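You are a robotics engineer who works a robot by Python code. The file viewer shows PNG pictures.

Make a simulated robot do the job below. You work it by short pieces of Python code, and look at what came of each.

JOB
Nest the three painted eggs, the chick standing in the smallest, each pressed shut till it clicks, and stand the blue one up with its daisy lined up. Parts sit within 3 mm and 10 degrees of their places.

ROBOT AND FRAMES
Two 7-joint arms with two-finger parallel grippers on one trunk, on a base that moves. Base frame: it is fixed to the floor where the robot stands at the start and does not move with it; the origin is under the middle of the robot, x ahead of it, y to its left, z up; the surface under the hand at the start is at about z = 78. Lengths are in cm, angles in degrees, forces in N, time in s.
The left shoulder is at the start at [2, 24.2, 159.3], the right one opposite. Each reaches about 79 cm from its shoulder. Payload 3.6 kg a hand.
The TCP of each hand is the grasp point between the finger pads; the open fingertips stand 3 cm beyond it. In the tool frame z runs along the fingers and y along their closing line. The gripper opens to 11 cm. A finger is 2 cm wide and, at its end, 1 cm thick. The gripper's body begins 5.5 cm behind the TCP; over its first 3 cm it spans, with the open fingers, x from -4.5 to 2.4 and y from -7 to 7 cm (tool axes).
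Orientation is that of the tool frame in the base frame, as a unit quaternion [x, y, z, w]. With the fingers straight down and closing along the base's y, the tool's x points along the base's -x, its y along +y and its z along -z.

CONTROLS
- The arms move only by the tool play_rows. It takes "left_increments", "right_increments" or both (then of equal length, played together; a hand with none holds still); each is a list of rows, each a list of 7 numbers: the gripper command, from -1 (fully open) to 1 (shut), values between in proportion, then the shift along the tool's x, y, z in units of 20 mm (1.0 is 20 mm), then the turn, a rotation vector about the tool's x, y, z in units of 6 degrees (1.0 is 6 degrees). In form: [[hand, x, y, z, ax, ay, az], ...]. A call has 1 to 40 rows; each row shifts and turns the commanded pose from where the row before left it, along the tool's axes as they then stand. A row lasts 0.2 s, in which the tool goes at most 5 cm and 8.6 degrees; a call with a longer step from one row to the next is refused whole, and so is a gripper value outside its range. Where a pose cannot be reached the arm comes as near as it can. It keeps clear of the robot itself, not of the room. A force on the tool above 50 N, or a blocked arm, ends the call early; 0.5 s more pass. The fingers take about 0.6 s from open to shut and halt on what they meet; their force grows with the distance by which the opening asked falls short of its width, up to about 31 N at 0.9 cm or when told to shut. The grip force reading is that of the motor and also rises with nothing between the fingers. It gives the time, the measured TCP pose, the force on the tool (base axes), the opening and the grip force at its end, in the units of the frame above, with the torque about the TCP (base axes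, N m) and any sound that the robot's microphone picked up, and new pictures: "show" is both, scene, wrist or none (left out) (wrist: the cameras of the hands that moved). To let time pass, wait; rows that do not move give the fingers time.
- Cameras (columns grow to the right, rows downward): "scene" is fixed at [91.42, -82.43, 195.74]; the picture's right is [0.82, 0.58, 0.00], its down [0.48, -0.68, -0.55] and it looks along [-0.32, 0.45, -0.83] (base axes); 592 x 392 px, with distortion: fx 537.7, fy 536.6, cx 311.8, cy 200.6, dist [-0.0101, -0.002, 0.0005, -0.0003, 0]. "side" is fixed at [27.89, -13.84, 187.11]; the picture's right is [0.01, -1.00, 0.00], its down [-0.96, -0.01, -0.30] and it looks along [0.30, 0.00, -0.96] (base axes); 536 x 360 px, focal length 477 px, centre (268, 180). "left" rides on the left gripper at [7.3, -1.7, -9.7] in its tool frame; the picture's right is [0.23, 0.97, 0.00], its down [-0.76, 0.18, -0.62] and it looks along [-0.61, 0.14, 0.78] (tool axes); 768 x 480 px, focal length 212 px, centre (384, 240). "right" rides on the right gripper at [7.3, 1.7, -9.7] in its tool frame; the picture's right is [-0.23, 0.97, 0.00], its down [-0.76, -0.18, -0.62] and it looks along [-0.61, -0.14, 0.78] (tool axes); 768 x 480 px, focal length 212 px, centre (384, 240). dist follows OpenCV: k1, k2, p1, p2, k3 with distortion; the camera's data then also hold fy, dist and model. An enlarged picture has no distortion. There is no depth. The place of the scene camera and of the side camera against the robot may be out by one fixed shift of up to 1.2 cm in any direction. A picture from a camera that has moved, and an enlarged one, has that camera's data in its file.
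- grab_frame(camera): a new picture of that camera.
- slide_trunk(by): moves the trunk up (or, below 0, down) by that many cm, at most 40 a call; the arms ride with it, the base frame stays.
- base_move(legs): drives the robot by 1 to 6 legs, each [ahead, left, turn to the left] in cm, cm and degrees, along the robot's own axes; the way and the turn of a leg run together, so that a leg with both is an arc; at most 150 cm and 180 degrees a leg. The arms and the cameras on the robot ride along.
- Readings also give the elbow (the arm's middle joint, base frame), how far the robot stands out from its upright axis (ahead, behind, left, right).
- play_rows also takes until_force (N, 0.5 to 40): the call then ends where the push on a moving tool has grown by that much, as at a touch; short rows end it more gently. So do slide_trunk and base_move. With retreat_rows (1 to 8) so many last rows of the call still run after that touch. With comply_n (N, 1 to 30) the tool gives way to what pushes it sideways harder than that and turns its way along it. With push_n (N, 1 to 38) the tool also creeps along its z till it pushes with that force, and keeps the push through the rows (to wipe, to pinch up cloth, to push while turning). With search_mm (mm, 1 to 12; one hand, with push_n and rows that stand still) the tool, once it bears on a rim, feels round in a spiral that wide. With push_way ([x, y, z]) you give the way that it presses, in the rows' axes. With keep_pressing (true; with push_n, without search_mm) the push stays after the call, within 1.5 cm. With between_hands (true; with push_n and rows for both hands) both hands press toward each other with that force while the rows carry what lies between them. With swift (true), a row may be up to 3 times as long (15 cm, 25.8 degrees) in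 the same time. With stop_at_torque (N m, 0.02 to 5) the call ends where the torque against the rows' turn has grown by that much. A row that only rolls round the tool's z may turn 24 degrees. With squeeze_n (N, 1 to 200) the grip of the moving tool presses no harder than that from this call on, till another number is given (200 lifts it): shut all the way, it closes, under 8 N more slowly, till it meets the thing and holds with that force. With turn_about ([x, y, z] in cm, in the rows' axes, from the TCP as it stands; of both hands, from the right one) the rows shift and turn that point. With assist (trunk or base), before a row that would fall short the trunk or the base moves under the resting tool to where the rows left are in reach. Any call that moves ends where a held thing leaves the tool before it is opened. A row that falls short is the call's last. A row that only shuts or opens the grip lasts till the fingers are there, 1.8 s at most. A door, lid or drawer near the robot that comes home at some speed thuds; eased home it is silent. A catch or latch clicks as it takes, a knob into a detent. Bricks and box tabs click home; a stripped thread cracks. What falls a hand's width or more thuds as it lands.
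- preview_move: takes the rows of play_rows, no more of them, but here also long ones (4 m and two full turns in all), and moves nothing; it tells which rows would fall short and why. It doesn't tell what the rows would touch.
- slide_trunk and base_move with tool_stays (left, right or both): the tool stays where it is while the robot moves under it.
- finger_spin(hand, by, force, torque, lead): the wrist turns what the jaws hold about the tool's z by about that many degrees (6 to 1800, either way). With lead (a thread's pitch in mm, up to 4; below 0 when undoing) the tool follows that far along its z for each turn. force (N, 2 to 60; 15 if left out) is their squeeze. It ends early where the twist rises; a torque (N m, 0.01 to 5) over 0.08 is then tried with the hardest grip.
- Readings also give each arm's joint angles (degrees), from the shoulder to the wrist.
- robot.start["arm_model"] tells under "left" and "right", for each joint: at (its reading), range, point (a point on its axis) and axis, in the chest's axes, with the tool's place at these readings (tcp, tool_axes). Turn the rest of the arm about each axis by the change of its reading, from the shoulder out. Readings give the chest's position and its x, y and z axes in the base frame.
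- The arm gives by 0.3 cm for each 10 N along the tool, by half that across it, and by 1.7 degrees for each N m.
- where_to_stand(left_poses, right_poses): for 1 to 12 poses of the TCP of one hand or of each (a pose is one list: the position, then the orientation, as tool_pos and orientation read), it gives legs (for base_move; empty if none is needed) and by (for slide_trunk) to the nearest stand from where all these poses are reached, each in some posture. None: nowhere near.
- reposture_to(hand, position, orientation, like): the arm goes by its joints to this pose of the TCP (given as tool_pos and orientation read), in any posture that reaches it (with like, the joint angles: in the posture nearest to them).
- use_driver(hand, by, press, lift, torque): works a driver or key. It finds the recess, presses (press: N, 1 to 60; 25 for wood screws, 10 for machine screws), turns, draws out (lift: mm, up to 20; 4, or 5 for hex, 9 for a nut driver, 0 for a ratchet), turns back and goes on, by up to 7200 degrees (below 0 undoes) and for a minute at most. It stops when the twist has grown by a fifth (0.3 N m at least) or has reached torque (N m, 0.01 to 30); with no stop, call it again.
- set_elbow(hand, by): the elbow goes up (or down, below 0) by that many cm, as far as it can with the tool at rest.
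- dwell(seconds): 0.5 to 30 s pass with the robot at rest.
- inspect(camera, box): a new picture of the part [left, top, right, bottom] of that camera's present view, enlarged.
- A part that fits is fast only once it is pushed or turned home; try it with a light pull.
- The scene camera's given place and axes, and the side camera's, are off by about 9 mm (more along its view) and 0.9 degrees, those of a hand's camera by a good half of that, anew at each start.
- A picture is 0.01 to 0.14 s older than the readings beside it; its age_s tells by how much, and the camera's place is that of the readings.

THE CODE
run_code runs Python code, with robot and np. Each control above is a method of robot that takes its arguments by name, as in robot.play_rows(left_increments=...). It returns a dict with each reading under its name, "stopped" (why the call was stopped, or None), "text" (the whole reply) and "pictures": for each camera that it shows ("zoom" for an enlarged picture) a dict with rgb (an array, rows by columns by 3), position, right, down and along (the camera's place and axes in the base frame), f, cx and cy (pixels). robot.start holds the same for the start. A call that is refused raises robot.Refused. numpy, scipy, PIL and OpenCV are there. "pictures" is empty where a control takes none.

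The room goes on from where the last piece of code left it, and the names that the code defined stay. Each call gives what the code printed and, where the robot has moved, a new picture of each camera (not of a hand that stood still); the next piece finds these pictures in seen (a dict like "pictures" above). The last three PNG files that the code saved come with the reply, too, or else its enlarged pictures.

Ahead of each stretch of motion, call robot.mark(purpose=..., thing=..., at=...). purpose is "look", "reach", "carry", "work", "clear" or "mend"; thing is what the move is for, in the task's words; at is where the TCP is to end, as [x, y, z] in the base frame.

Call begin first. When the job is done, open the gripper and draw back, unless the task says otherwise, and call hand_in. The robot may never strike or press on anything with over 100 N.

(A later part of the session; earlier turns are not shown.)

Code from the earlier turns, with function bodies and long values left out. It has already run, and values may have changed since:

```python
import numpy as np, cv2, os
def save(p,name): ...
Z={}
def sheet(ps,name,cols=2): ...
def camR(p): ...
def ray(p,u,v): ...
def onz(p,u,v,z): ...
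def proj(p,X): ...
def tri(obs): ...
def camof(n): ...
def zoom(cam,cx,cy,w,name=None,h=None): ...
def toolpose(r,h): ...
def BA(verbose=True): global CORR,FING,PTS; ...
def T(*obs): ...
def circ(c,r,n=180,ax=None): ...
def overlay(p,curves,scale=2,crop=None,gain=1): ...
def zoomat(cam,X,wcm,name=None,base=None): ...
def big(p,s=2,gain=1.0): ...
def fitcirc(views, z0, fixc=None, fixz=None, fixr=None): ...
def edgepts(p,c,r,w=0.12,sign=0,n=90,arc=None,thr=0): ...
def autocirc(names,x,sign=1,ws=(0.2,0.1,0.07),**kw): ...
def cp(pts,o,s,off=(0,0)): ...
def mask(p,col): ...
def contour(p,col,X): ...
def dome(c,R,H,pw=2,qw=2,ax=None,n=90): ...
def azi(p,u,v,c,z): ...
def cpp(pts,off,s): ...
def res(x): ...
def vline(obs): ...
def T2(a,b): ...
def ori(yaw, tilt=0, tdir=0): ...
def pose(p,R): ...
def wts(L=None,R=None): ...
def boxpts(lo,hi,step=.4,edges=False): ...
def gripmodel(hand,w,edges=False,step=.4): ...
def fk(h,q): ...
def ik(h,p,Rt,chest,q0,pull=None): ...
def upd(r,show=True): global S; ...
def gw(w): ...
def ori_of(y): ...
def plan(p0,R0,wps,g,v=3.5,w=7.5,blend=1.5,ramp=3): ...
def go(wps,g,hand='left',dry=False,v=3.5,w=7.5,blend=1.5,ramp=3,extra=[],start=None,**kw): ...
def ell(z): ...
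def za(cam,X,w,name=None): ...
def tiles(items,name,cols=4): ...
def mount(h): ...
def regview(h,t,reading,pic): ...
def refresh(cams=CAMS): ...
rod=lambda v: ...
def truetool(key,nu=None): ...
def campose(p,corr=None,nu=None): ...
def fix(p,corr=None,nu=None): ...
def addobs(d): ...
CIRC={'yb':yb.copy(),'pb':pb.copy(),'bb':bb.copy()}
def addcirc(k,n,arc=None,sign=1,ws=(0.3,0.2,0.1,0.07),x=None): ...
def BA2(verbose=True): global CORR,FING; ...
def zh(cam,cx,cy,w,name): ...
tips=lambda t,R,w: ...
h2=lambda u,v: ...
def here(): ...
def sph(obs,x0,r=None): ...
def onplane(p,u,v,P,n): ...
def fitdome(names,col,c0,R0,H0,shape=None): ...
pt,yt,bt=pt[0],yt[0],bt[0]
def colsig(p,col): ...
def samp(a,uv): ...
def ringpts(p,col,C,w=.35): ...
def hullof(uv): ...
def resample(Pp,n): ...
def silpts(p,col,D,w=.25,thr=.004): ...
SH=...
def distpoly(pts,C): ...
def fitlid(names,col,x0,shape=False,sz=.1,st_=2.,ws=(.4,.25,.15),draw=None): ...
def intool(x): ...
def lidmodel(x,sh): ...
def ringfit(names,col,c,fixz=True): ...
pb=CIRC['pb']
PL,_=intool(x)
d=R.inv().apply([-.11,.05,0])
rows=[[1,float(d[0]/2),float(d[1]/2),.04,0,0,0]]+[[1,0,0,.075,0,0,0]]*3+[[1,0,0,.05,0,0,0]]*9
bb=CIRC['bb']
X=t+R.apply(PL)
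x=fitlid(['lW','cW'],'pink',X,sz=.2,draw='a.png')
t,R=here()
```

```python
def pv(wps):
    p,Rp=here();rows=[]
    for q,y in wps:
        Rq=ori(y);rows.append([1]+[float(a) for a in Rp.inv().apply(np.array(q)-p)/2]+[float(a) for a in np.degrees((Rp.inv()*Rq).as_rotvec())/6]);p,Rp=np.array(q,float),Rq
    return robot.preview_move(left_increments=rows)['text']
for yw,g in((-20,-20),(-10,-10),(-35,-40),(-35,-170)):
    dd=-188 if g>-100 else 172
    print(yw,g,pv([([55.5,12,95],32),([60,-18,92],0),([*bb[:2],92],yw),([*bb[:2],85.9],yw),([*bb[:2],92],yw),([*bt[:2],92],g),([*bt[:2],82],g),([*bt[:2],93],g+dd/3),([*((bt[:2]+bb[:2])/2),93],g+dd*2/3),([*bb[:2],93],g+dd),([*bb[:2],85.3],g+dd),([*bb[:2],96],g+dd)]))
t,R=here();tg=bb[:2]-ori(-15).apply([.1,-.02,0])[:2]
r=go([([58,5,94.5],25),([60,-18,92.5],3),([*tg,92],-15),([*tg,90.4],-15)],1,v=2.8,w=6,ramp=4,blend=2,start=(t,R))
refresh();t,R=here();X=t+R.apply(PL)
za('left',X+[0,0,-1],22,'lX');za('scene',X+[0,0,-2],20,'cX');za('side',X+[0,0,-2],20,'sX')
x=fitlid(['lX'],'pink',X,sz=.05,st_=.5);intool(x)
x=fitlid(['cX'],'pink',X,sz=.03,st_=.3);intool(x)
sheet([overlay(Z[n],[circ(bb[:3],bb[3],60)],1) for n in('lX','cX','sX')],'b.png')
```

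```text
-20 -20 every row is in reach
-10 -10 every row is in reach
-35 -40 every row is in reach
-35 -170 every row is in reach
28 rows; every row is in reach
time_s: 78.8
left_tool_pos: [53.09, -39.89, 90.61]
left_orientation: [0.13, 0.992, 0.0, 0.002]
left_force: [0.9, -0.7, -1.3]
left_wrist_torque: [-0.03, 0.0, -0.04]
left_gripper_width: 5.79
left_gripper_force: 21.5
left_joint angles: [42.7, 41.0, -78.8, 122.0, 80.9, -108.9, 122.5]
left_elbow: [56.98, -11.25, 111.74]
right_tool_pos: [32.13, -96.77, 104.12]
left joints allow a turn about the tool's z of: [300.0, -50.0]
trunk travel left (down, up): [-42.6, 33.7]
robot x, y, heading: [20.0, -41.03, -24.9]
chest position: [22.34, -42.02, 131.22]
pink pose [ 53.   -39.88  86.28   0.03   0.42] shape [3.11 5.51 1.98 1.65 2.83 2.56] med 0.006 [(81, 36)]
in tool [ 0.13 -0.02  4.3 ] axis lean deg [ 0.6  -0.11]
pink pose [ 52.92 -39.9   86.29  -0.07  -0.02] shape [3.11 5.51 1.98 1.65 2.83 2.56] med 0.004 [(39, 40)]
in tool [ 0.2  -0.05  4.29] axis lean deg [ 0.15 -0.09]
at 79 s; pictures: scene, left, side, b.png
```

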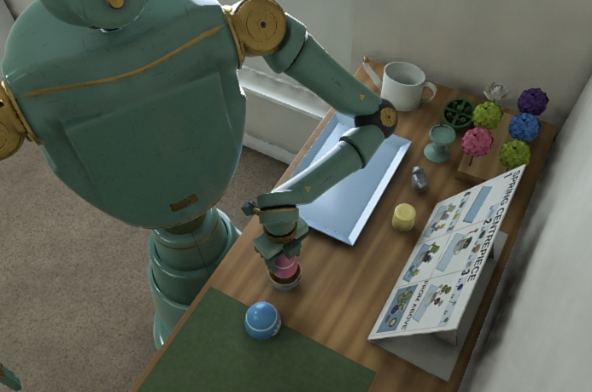

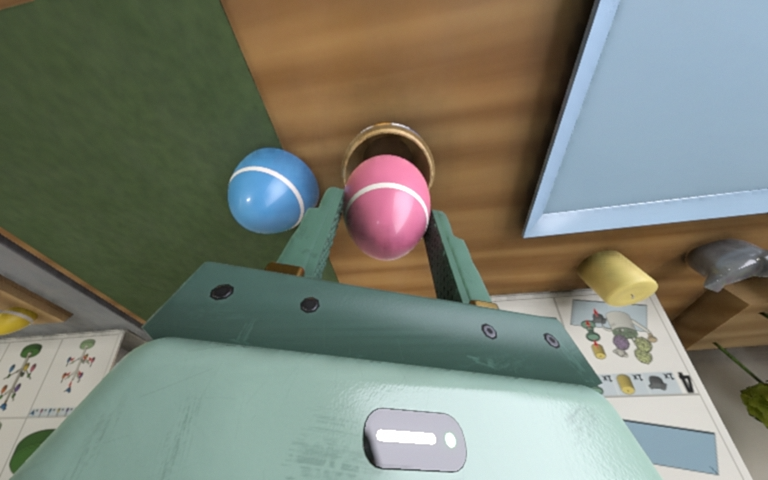

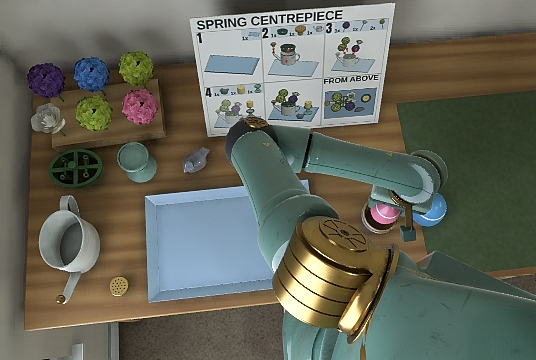

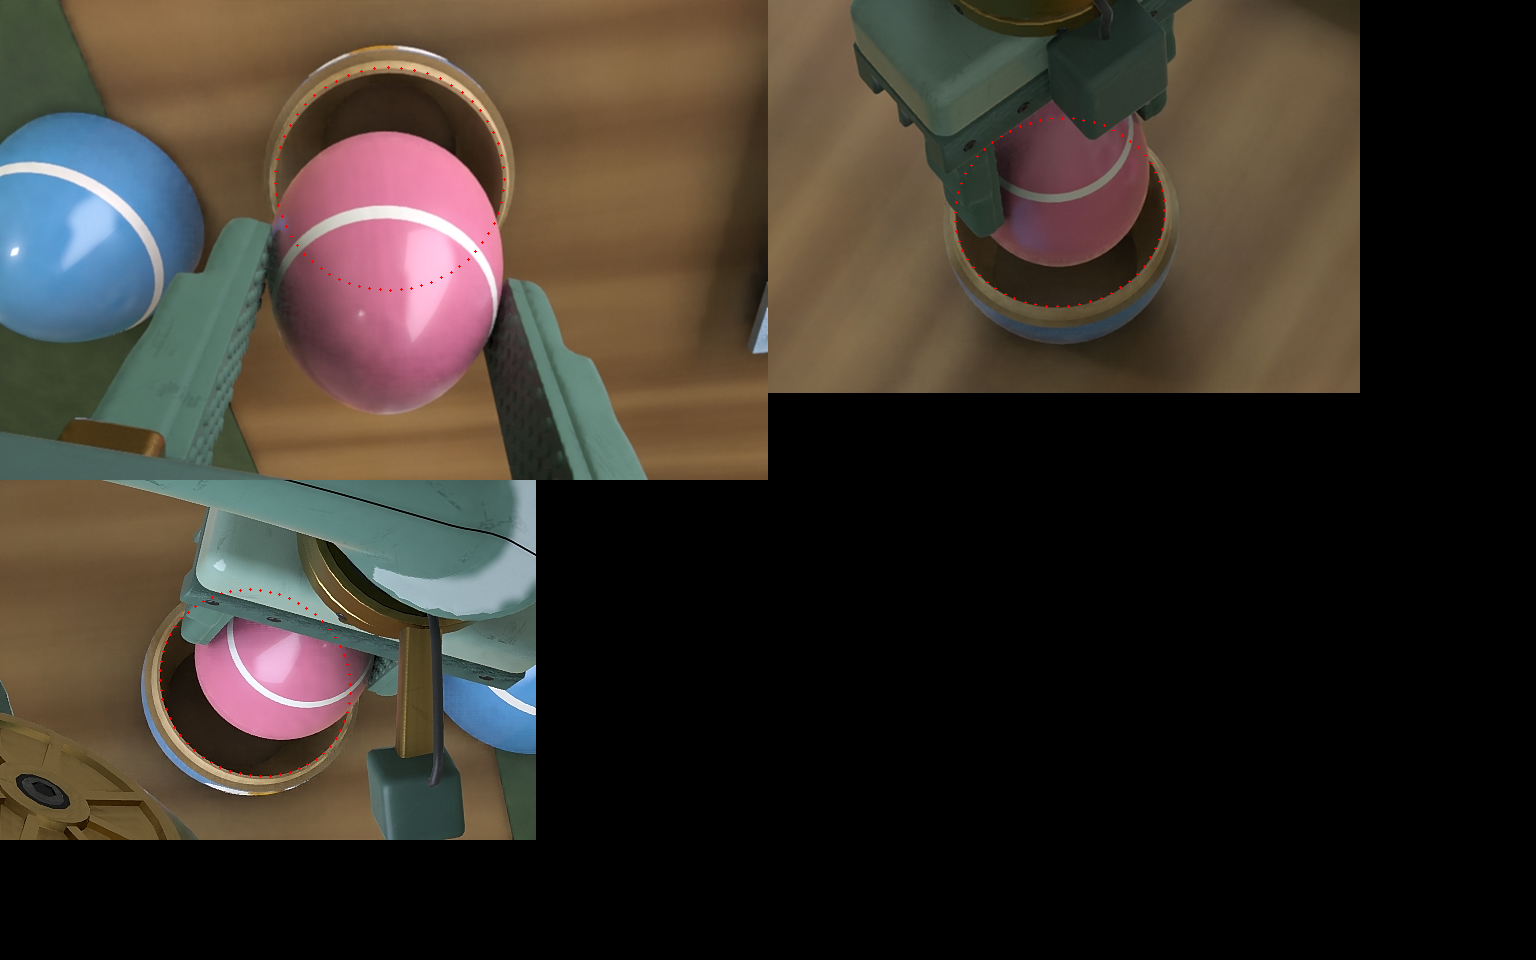

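```python
addcirc('bb','lX',arc=(75,255),ws=(.25,.15,.1,.07))
za('left',bt[:3]+[0,0,3],22,'lX_bt')
BA2(False);t,R=here();bb=CIRC['bb'];PL=np.array([.12,-.02,4.28]);print(t,bb)
Rg=ori(-15);tg=np.r_[bb[:2],86.45]-Rg.apply([PL[0],PL[1],0]);print(tg-t)
r=go([(tg+[0,0,2.5],-15),(tg,-15)],1,v=1,ramp=3,blend=.5,start=(t,R))
refresh();t,R=here();X=t+R.apply(PL)
za('left',X+[0,0,1],20,'lY');za('scene',X+[0,0,1],18,'cY');za('side',X+[0,0,1],18,'sY')
print(X,autocirc([('lY',(100,230))],bb,ws=(.15,.1),fixz=bb[2],fixr=bb[3]))
print(ringfit(['cY','sY'],'pink',X+[0,0,2.83],False))
D,C=lidmodel(np.r_[bb[:2],X[2],0,0],SH['pink'])
sheet([overlay(Z[n],[circ(bb[:3],bb[3],60),C[::2]],1) for n in('lY','cY','sY')],'b.png')
```

```text
bb lX [ 52.81 -39.77  82.6    3.63] 88 0.004
[ 53.01 -39.88  90.57] [ 52.69 -39.75  82.61   3.63]
[-0.2   0.12 -4.12]
8 rows; every row is in reach
time_s: 80.5
left_tool_pos: [52.75, -39.69, 86.36]
left_orientation: [0.13, 0.992, 0.0, 0.002]
left_force: [-0.2, 0.4, -0.3]
left_wrist_torque: [-0.01, 0.02, 0.02]
left_gripper_width: 5.79
left_gripper_force: 21.4
left_joint angles: [38.4, 39.7, -79.5, 116.2, 73.2, -102.4, 116.8]
left_elbow: [55.52, -11.52, 110.33]
right_tool_pos: [32.13, -96.77, 104.13]
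left joints allow a turn about the tool's z of: [310.0, -60.0]
trunk travel left (down, up): [-42.6, 33.7]
robot x, y, heading: [20.0, -41.03, -24.9]
chest position: [22.34, -42.02, 131.22]
[ 52.7  -39.62  82.16] (array([ 52.71, -39.72,  82.61,   3.63]), 0.004680283572486246)
(array([ 52.68, -39.67,  85.03,   2.56]), 0.007005278035149205, [40, 41])
at 81 s; pictures: scene, left, side, b.png
```

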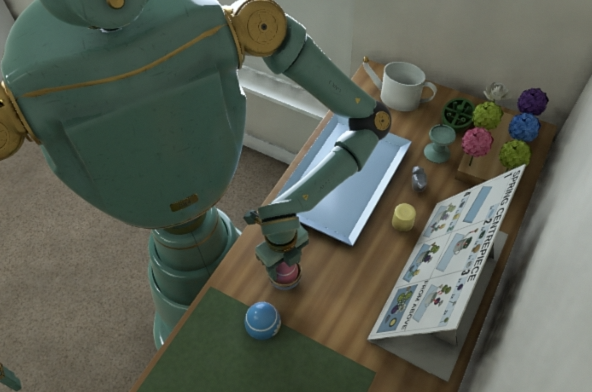

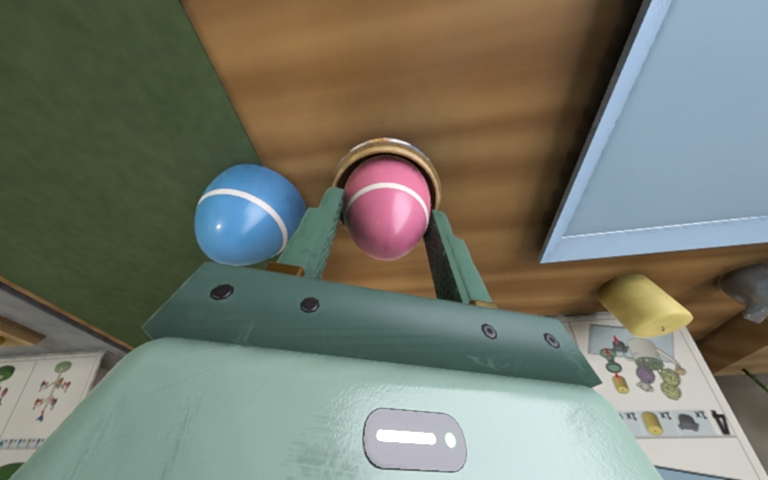

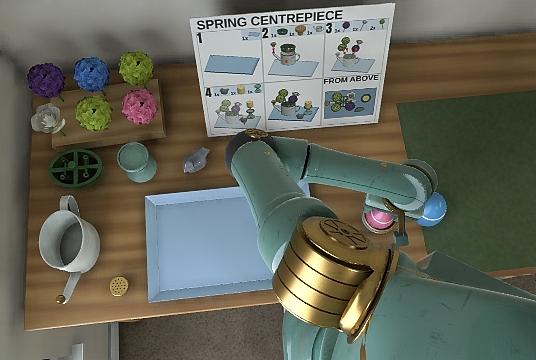

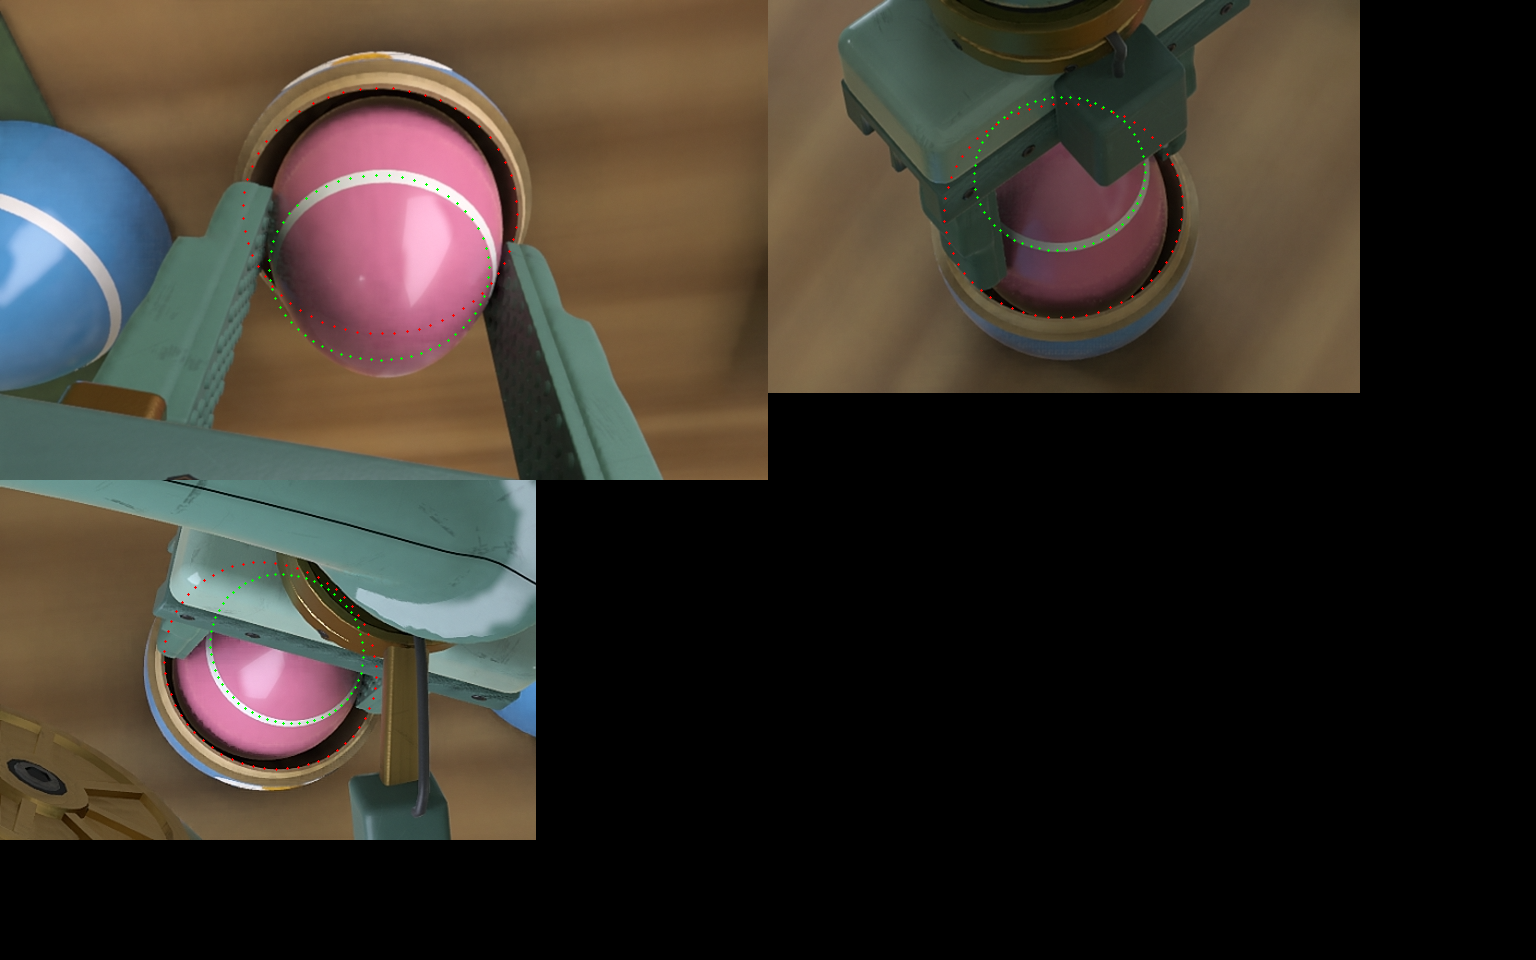

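```python
t,R=here();d=R.inv().apply([0,-.08,0])
rows=[[1,float(d[0]/2),float(d[1]/2),.05,0,0,0],[1,0,0,.05,0,0,0]]+[[1,0,0,.035,0,0,0]]*9
r=upd(robot.play_rows(left_increments=rows,until_force=2.5))
refresh();t,R=here();X=t+R.apply(PL);print(t,X)
za('left',X+[0,0,1],20,'lZ');za('scene',X+[0,0,1],18,'cZ');za('side',X+[0,0,1],18,'sZ')
print(autocirc([('lZ',(100,230))],bb,ws=(.15,.1),fixz=bb[2],fixr=bb[3]))
print(ringfit(['cZ','sZ'],'pink',X+[0,0,2.83],False))
sheet([overlay(Z[n],[circ(bb[:3],bb[3],60)],1) for n in('lZ','cZ')],'b.png')
```

```text
time_s: 82.5
left_tool_pos: [52.7, -39.84, 86.01]
left_orientation: [0.13, 0.992, -0.001, 0.002]
left_force: [0.2, 0.3, -0.1]
left_wrist_torque: [-0.02, -0.01, 0.01]
left_gripper_width: 5.79
left_gripper_force: 20.9
left_joint angles: [37.9, 39.3, -79.6, 115.3, 72.3, -101.6, 116.2]
left_elbow: [55.29, -11.26, 110.3]
right_tool_pos: [32.12, -96.77, 104.12]
left joints allow a turn about the tool's z of: [310.0, -60.0]
trunk travel left (down, up): [-42.6, 33.7]
robot x, y, heading: [20.0, -41.03, -24.9]
chest position: [22.33, -42.03, 131.22]
stopped in row 8 (left hand): the force on the tool changed by as much as was asked; the commanded pose now lies on the row's line, as far along as the tool got
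[ 52.7  -39.77  85.97] [ 52.6  -39.76  81.68]
(array([ 52.64, -39.74,  82.61,   3.63]), 0.005817332195881554)
(array([ 52.64, -39.78,  84.52,   2.56]), 0.003909272200250046, [39, 41])
at 83 s; pictures: scene, left, side, b.png
```

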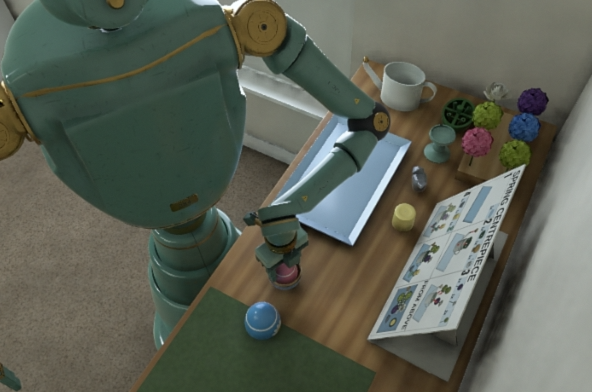

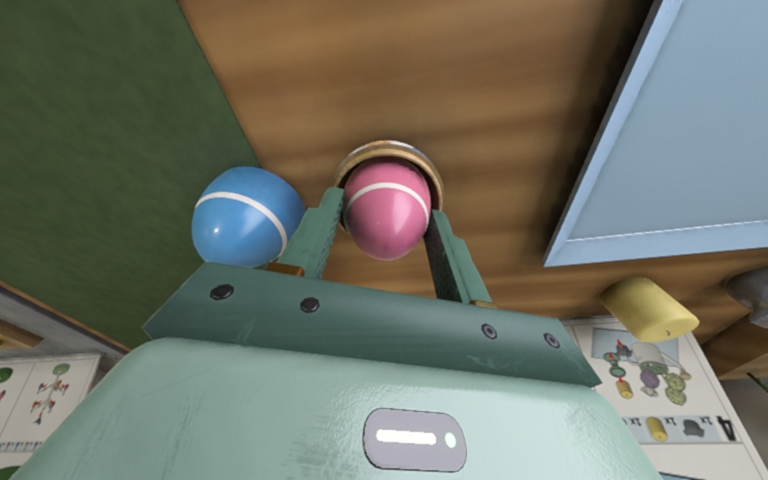

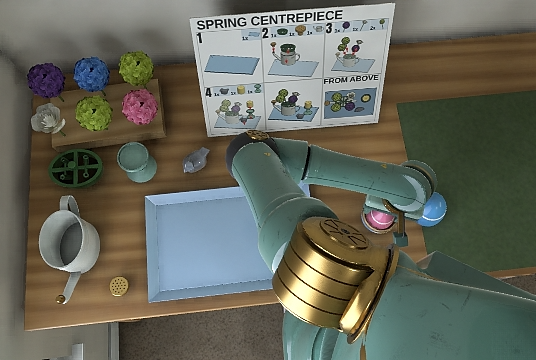

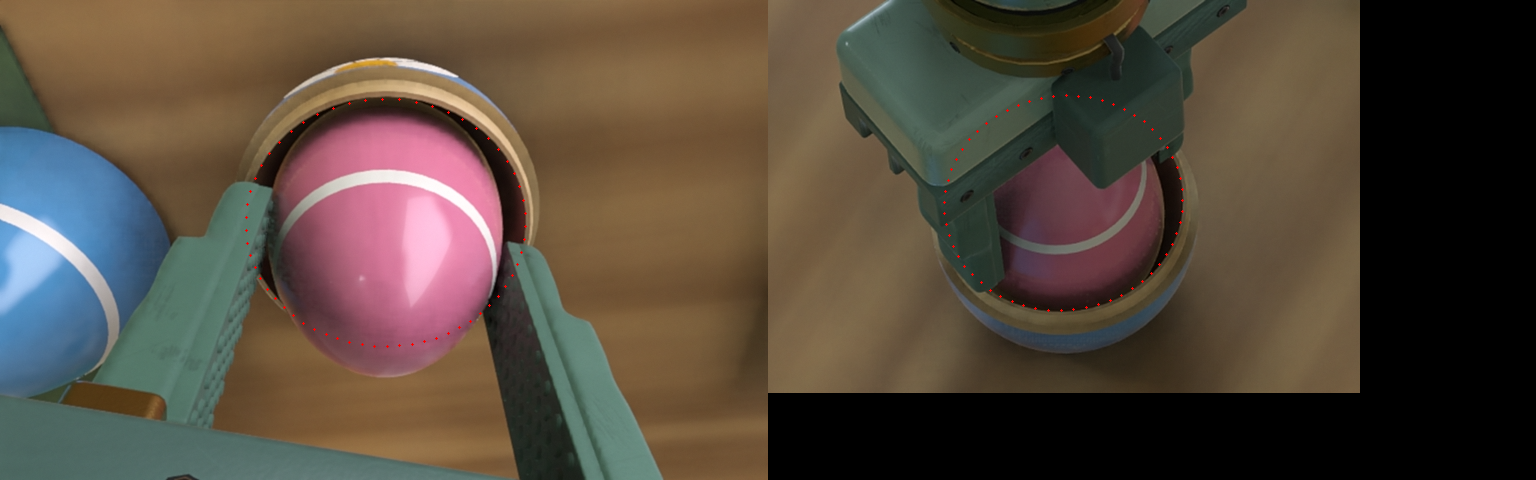

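```python
t,R=here()
robot.mark(purpose='clear',thing='middle (pink) egg',at=[float(t[0]),float(t[1]),91.5])
rows,_,_=plan(t,R,[([t[0],t[1],91.5],R)],(gw(6.8),gw(9.6),0.6),v=2.5,ramp=3)
r=upd(robot.play_rows(left_increments=[[gw(6.8),0,0,0,0,0,0]]+rows),False);print(r['stopped'],r.get('heard'))
refresh();za('left',bb[:3],18,'la')
t,R=here()
robot.mark(purpose='reach',thing='top half of the blue egg',at=[float(bt[0]),float(bt[1]),81.9])
r=go([([*bt[:2],91.5],-15),([*bt[:2],86.5],-15)],gw(9.6),v=3,ramp=3,blend=1.0,start=(t,R))
refresh();FULL=False
za('left',bt[:3]+[0,0,3.2],21,'lb');za('scene',bb[:3]+[0,0,1],18,'cb');za('side',bb[:3]+[0,0,1],16,'sb');za('left',bb[:3]+[0,0,.5],28,'lb_bb')
print('pink',ringfit(['cb','sb'],'pink',[*bb[:2],84.5],False),'blue',autocirc([('sb',(70,230)),('cb',(240,380))],bb,ws=(.15,.1),fixz=bb[2],fixr=bb[3]))
sheet([Z[n] for n in('la','lb','cb','sb','lb_bb')],'a.png')
```

```text
None None
9 rows; every row is in reach
time_s: 86.7
left_tool_pos: [55.1, -51.67, 86.53]
left_orientation: [0.129, 0.992, 0.001, 0.001]
left_force: [0.8, 0.3, 0.0]
left_wrist_torque: [-0.02, -0.02, 0.01]
left_gripper_width: 9.6
left_gripper_force: 0.0
left_joint angles: [46.2, 19.1, -79.3, 94.5, 78.6, -105.1, 115.6]
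left_elbow: [56.42, -22.86, 109.08]
right_tool_pos: [32.12, -96.76, 104.13]
left joints allow a turn about the tool's z of: [290.0, -60.0]
trunk travel left (down, up): [-42.6, 33.7]
robot x, y, heading: [20.0, -41.03, -24.9]
chest position: [22.34, -42.02, 131.22]
pink (array([ 52.63, -39.78,  84.53,   2.56]), 0.00603112037876042, [32, 54]) blue (array([ 52.69, -39.75,  82.61,   3.63]), 0.029310765633129794)
at 87 s; pictures: scene, left, side, a.png
```

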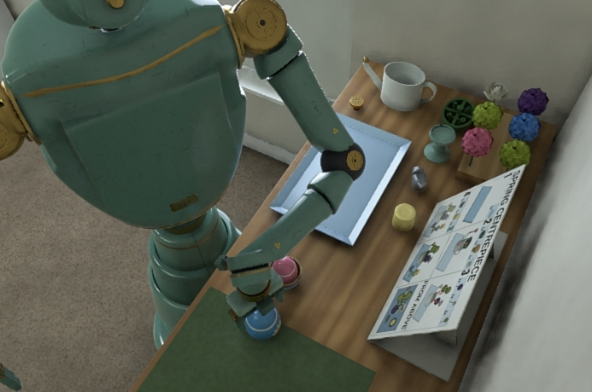

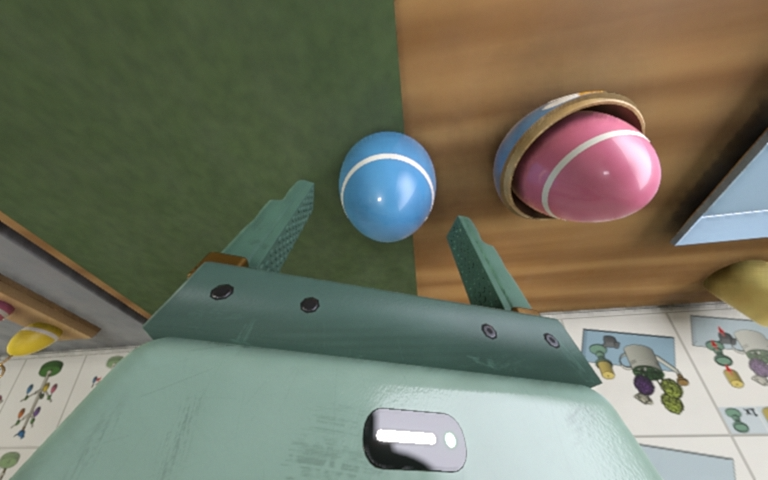

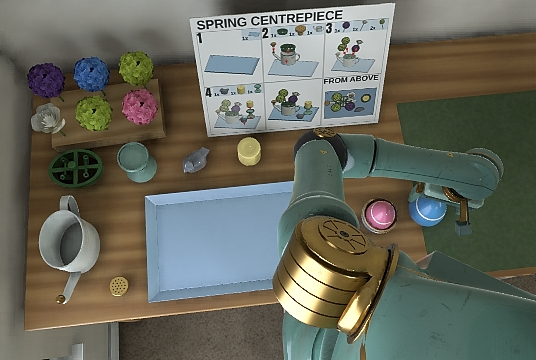

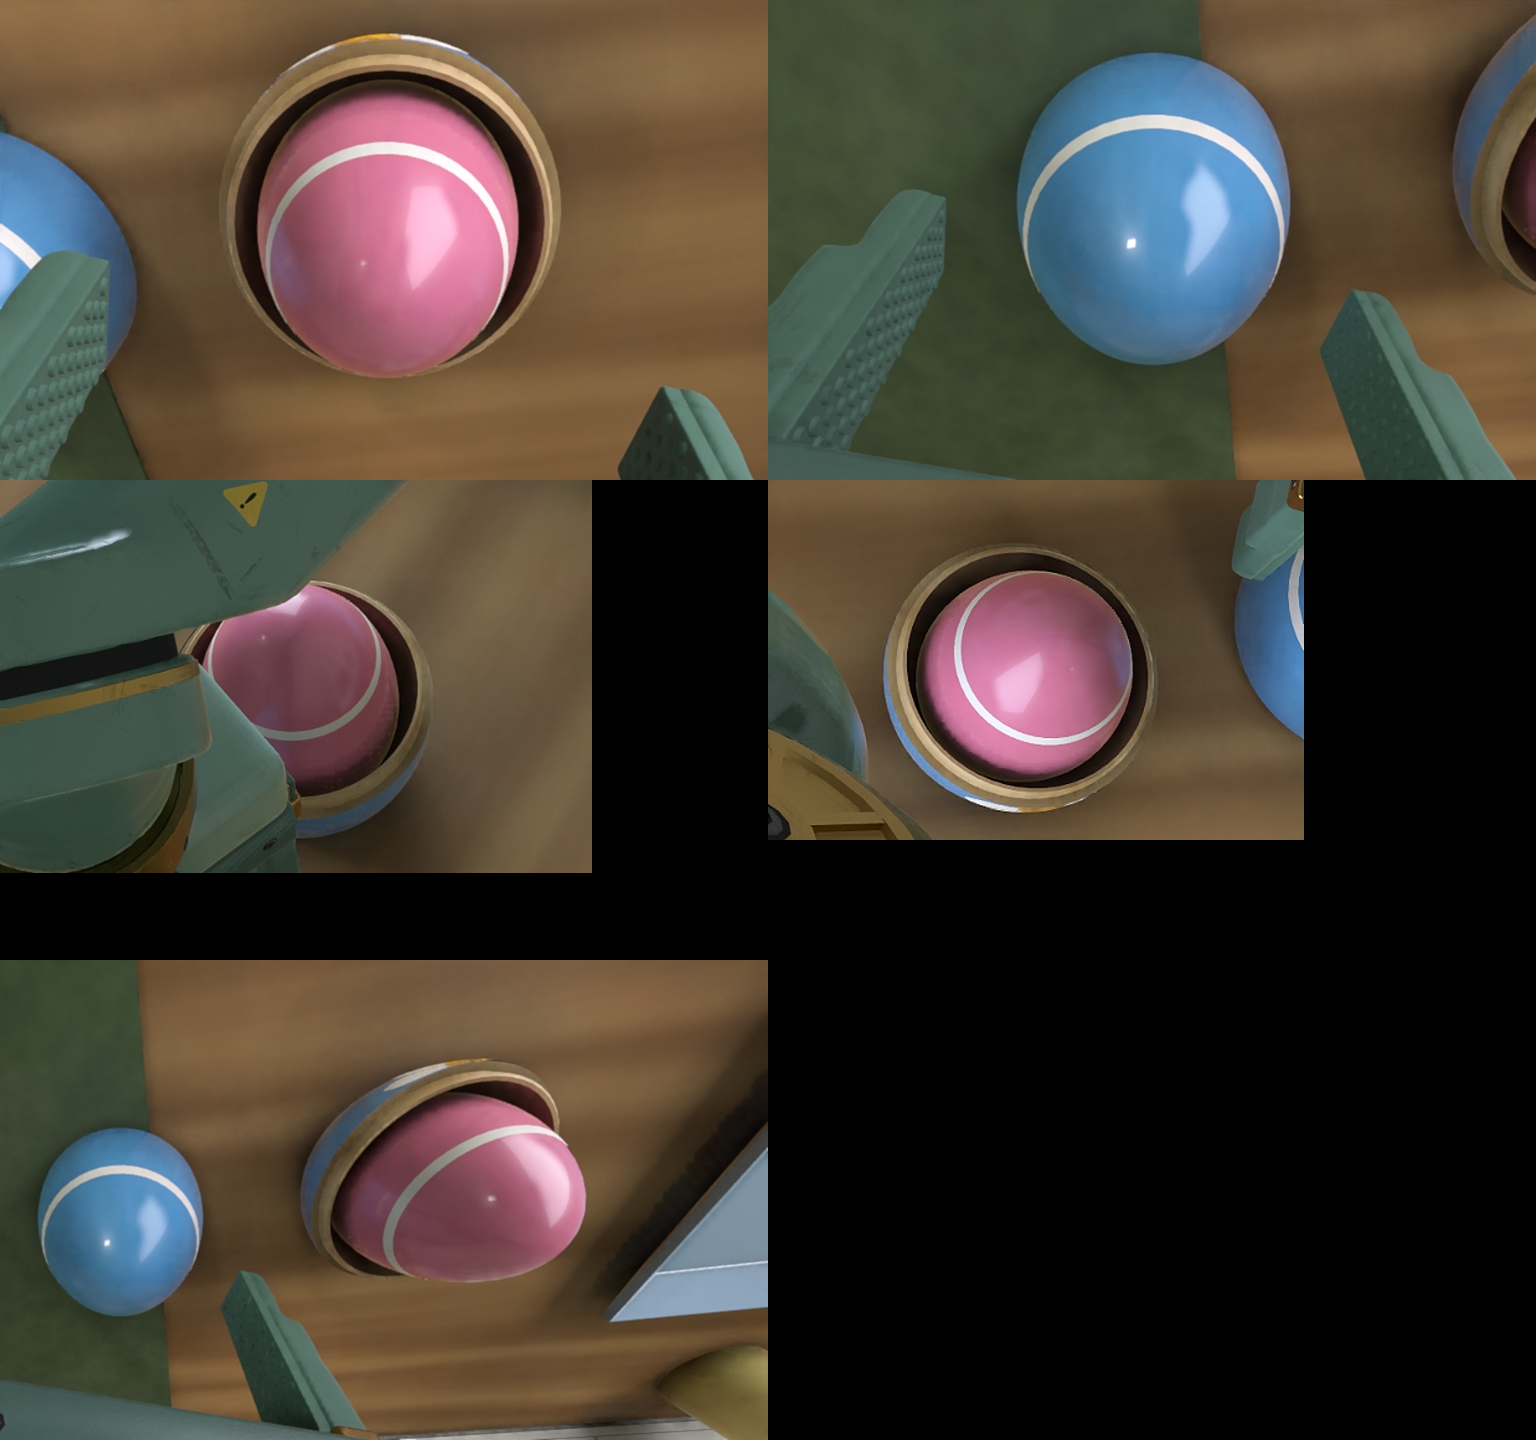

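```python
SH['blue']=np.array([4.1,7.2,2.0,1.65,3.7,3.37])
x=fitlid(['s_bt','c_bt0','r_bt','lA_bt','lX_bt','lb'],'blue',np.r_[bt[:2],78.07],True,sz=.02,st_=.1)
x1=fitlid(['lb'],'blue',x[:3],sz=.01,st_=.05)
assert np.linalg.norm(x1[:2]-x[:2])<.2 and np.linalg.norm(x[:2]-bt[:2])<.15
bt=x;zs=bb[2]-.6
print('top',[azi(Z['c_bt'],950/2,598/2,bt,bt[2]),azi(Z['c_bt'],904/2,696/2,bt,bt[2])],[azi(Z['lH_daisy'],641/1.5,64/1.5,bt,bt[2]),azi(Z['lH_daisy'],693/1.5,284/1.5,bt,bt[2])])
print('bottom',[azi(Z['r_bb'],1119-768,105,bb,zs),azi(Z['r_bb'],1190-768,85,bb,zs)],[azi(Z['la'],338,47,bb,zs),azi(Z['la'],401,39,bb,zs)],[azi(Z['sb'],1016-768,807-480,bb,zs),azi(Z['sb'],1064-768,803-480,bb,zs)])
t,R=here();xy=(x1[:2]*2+x[:2])/3;print(t,xy)
r=go([(np.r_[xy,84.5],-15),(np.r_[xy,81.85],-15)],gw(9.6),v=1.6,ramp=3,blend=.5,start=(t,R),extra=[[1,0,0,0,0,0,0]],squeeze_n=26)
refresh();t,R=here();G_bt=(t,R)
za('left',bt[:3]+[0,0,3.2],21,'lc');za('scene',bt[:3]+[0,0,2],18,'cc');za('side',bt[:3]+[0,0,2],18,'sc')
x=fitlid(['lc'],'blue',bt[:3],st_=.3);PL,_=intool(x)
x=fitlid(['lc','cc','sc'],'blue',bt[:3],st_=.5,draw='a.png');intool(x)
```

```text
blue pose [ 55.15 -51.56  78.16   0.13   0.05] shape [4.12 7.17 2.   1.67 3.72 3.39] med 0.011 [(65, 53), (72, 54), (75, 50), (86, 9), (74, 34), (80, 39)]
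blue pose [ 55.16 -51.53  78.15   0.     0.01] shape [4.12 7.17 2.   1.67 3.72 3.39] med 0.007 [(80, 39)]
top [(np.float64(22.4), np.float64(4.14)), (np.float64(1.8), np.float64(4.17))] [(np.float64(21.6), np.float64(4.13)), (np.float64(0.8), np.float64(4.13))]
bottom [(np.float64(-164.2), np.float64(4.15)), (np.float64(175.1), np.float64(4.13))] [(np.float64(-166.6), np.float64(4.09)), (np.float64(174.6), np.float64(4.12))] [(np.float64(174.4), np.float64(4.13)), (np.float64(-165.2), np.float64(4.09))]
[ 55.05 -51.64  86.5 ] [ 55.15 -51.54]
7 rows; every row is in reach
time_s: 89.2
left_tool_pos: [55.21, -51.62, 81.75]
left_orientation: [0.134, 0.991, 0.002, 0.0]
left_force: [0.4, 0.2, -0.2]
left_wrist_torque: [0.01, 0.0, -0.01]
left_gripper_width: 8.04
left_gripper_force: 23.9
left_joint angles: [42.6, 16.9, -79.9, 85.9, 71.6, -96.8, 107.6]
left_elbow: [55.11, -23.4, 108.07]
right_tool_pos: [32.12, -96.77, 104.13]
left joints allow a turn about the tool's z of: [280.0, -90.0]
trunk travel left (down, up): [-42.6, 33.7]
robot x, y, heading: [20.0, -41.03, -24.9]
chest position: [22.33, -42.02, 131.22]
blue pose [ 55.14 -51.6   78.17  -0.95   0.1 ] shape [4.12 7.17 2.   1.67 3.72 3.39] med 0.004 [(43, 37)]
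in tool [ 0.03 -0.03  3.65] axis lean deg [-0.17 -1.09]
blue pose [ 55.13 -51.61  78.19  -1.08  -0.02] shape [4.12 7.17 2.   1.67 3.72 3.39] med 0.008 [(43, 37), (45, 36), (28, 41)]
in tool [ 0.03 -0.04  3.63] axis lean deg [-0.32 -1.18]
at 89 s; pictures: scene, left, side, a.png
```

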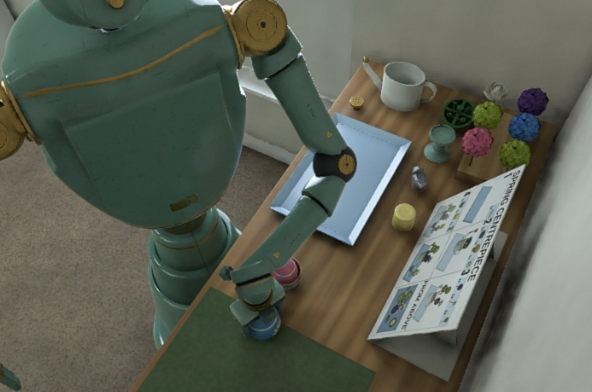

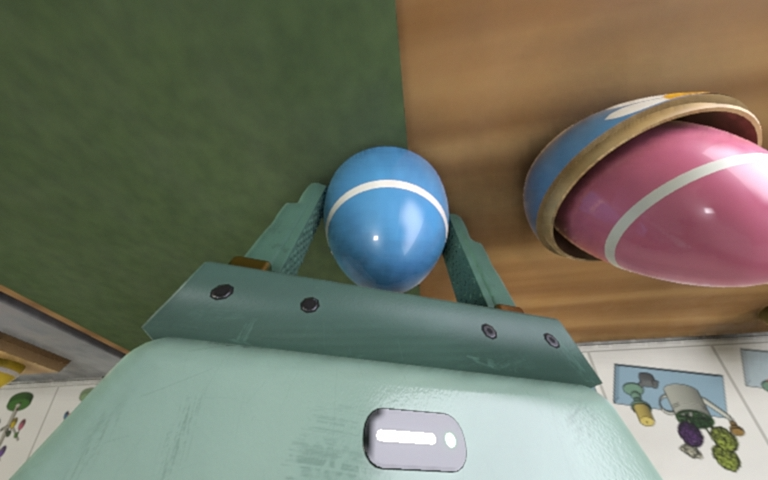

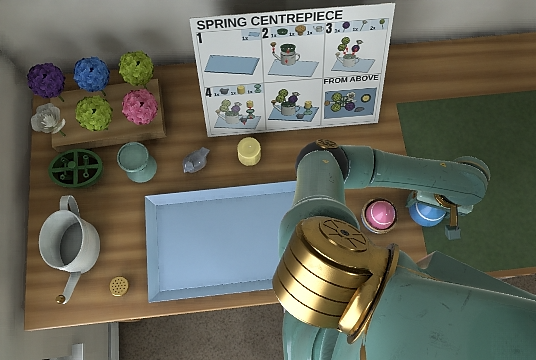

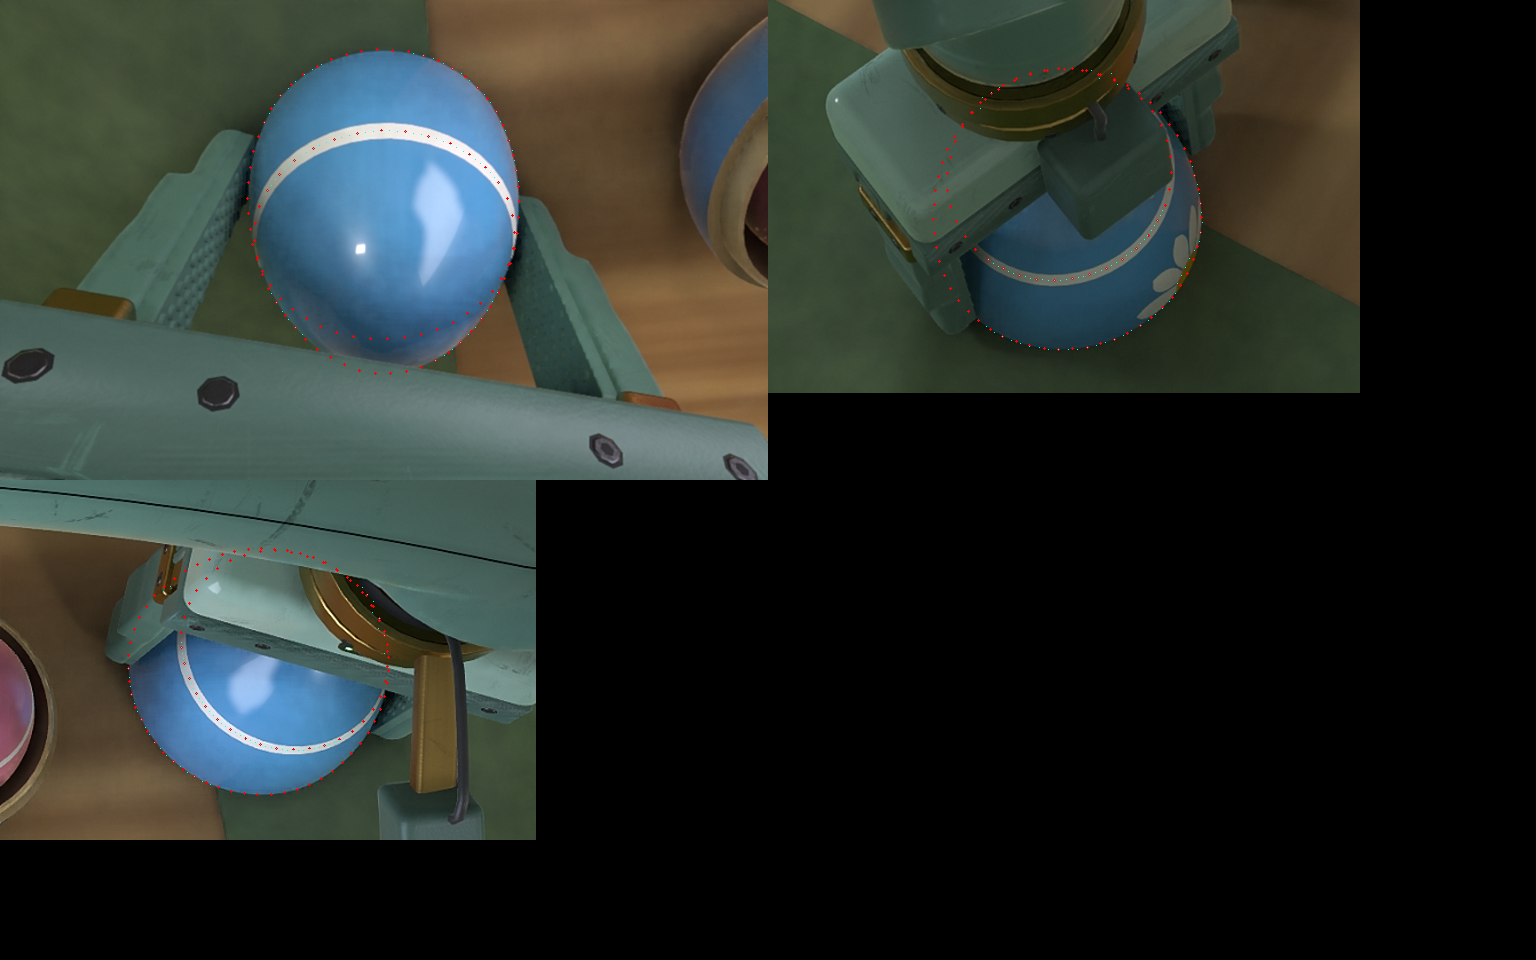

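```python
def yawof(R): a=R.apply([-1,0,0]);return np.degrees(np.arctan2(a[1],a[0]))
t,R=here();y0=yawof(R);YB=y0-186.9;print(y0,YB)
robot.mark(purpose='carry',thing='top half of the blue egg, daisy lined up',at=[float(bb[0]),float(bb[1]),85.65])
tg=bb[:2]-ori(YB).apply([PL[0],PL[1],0])[:2]
r=go([([t[0],t[1],83.5],y0),([t[0],t[1],93],y0-80),([*tg,93],YB+14),([*tg,90.5],YB),([*tg,88],YB)],1,v=1.6,w=8,ramp=3,blend=.9,start=(t,R))
refresh();t,R=here();X=t+R.apply(PL)
za('left',X+[0,0,1.5],24,'ld');za('scene',X+[0,0,0],20,'cd');za('side',X,18,'sd')
x=fitlid(['ld'],'blue',X,sz=.05,st_=.5);intool(x)
x=fitlid(['cd','sd'],'blue',X,sz=.05,st_=.5);intool(x)
sheet([overlay(Z[n],[circ(bb[:3],bb[3],60),circ(bb[:3]-[0,0,.6],4.11,60)],1) for n in('ld','cd','sd')],'b.png')
```

```text
-15.38784416704624 -202.28784416704625
29 rows; every row is in reach
time_s: 95.3
left_tool_pos: [52.63, -39.61, 87.93]
left_orientation: [0.981, -0.192, -0.002, 0.001]
left_force: [-0.5, 1.4, -1.5]
left_wrist_torque: [-0.02, 0.0, 0.02]
left_gripper_width: 8.04
left_gripper_force: 24.2
left_joint angles: [45.5, 40.9, -85.9, 118.6, 76.3, -100.3, -67.2]
left_elbow: [57.82, -11.3, 112.25]
right_tool_pos: [32.13, -96.77, 104.13]
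left joints allow a turn about the tool's z of: [110.0, -280.0]
trunk travel left (down, up): [-42.6, 33.7]
robot x, y, heading: [20.0, -41.03, -24.9]
chest position: [22.52, -41.96, 131.24]
blue pose [ 52.62 -39.59  84.24   1.08   0.11] shape [4.12 7.17 2.   1.67 3.72 3.39] med 0.013 [(60, 34)]
in tool [-0.01 -0.04  3.69] axis lean deg [-0.34 -1.1 ]
blue pose [ 52.66 -39.75  84.33   0.85   0.32] shape [4.12 7.17 2.   1.67 3.72 3.39] med 0.011 [(49, 41), (39, 34)]
in tool [0.09 0.1  3.6 ] axis lean deg [-0.45 -0.81]
at 95 s; pictures: scene, left, side, b.png
```

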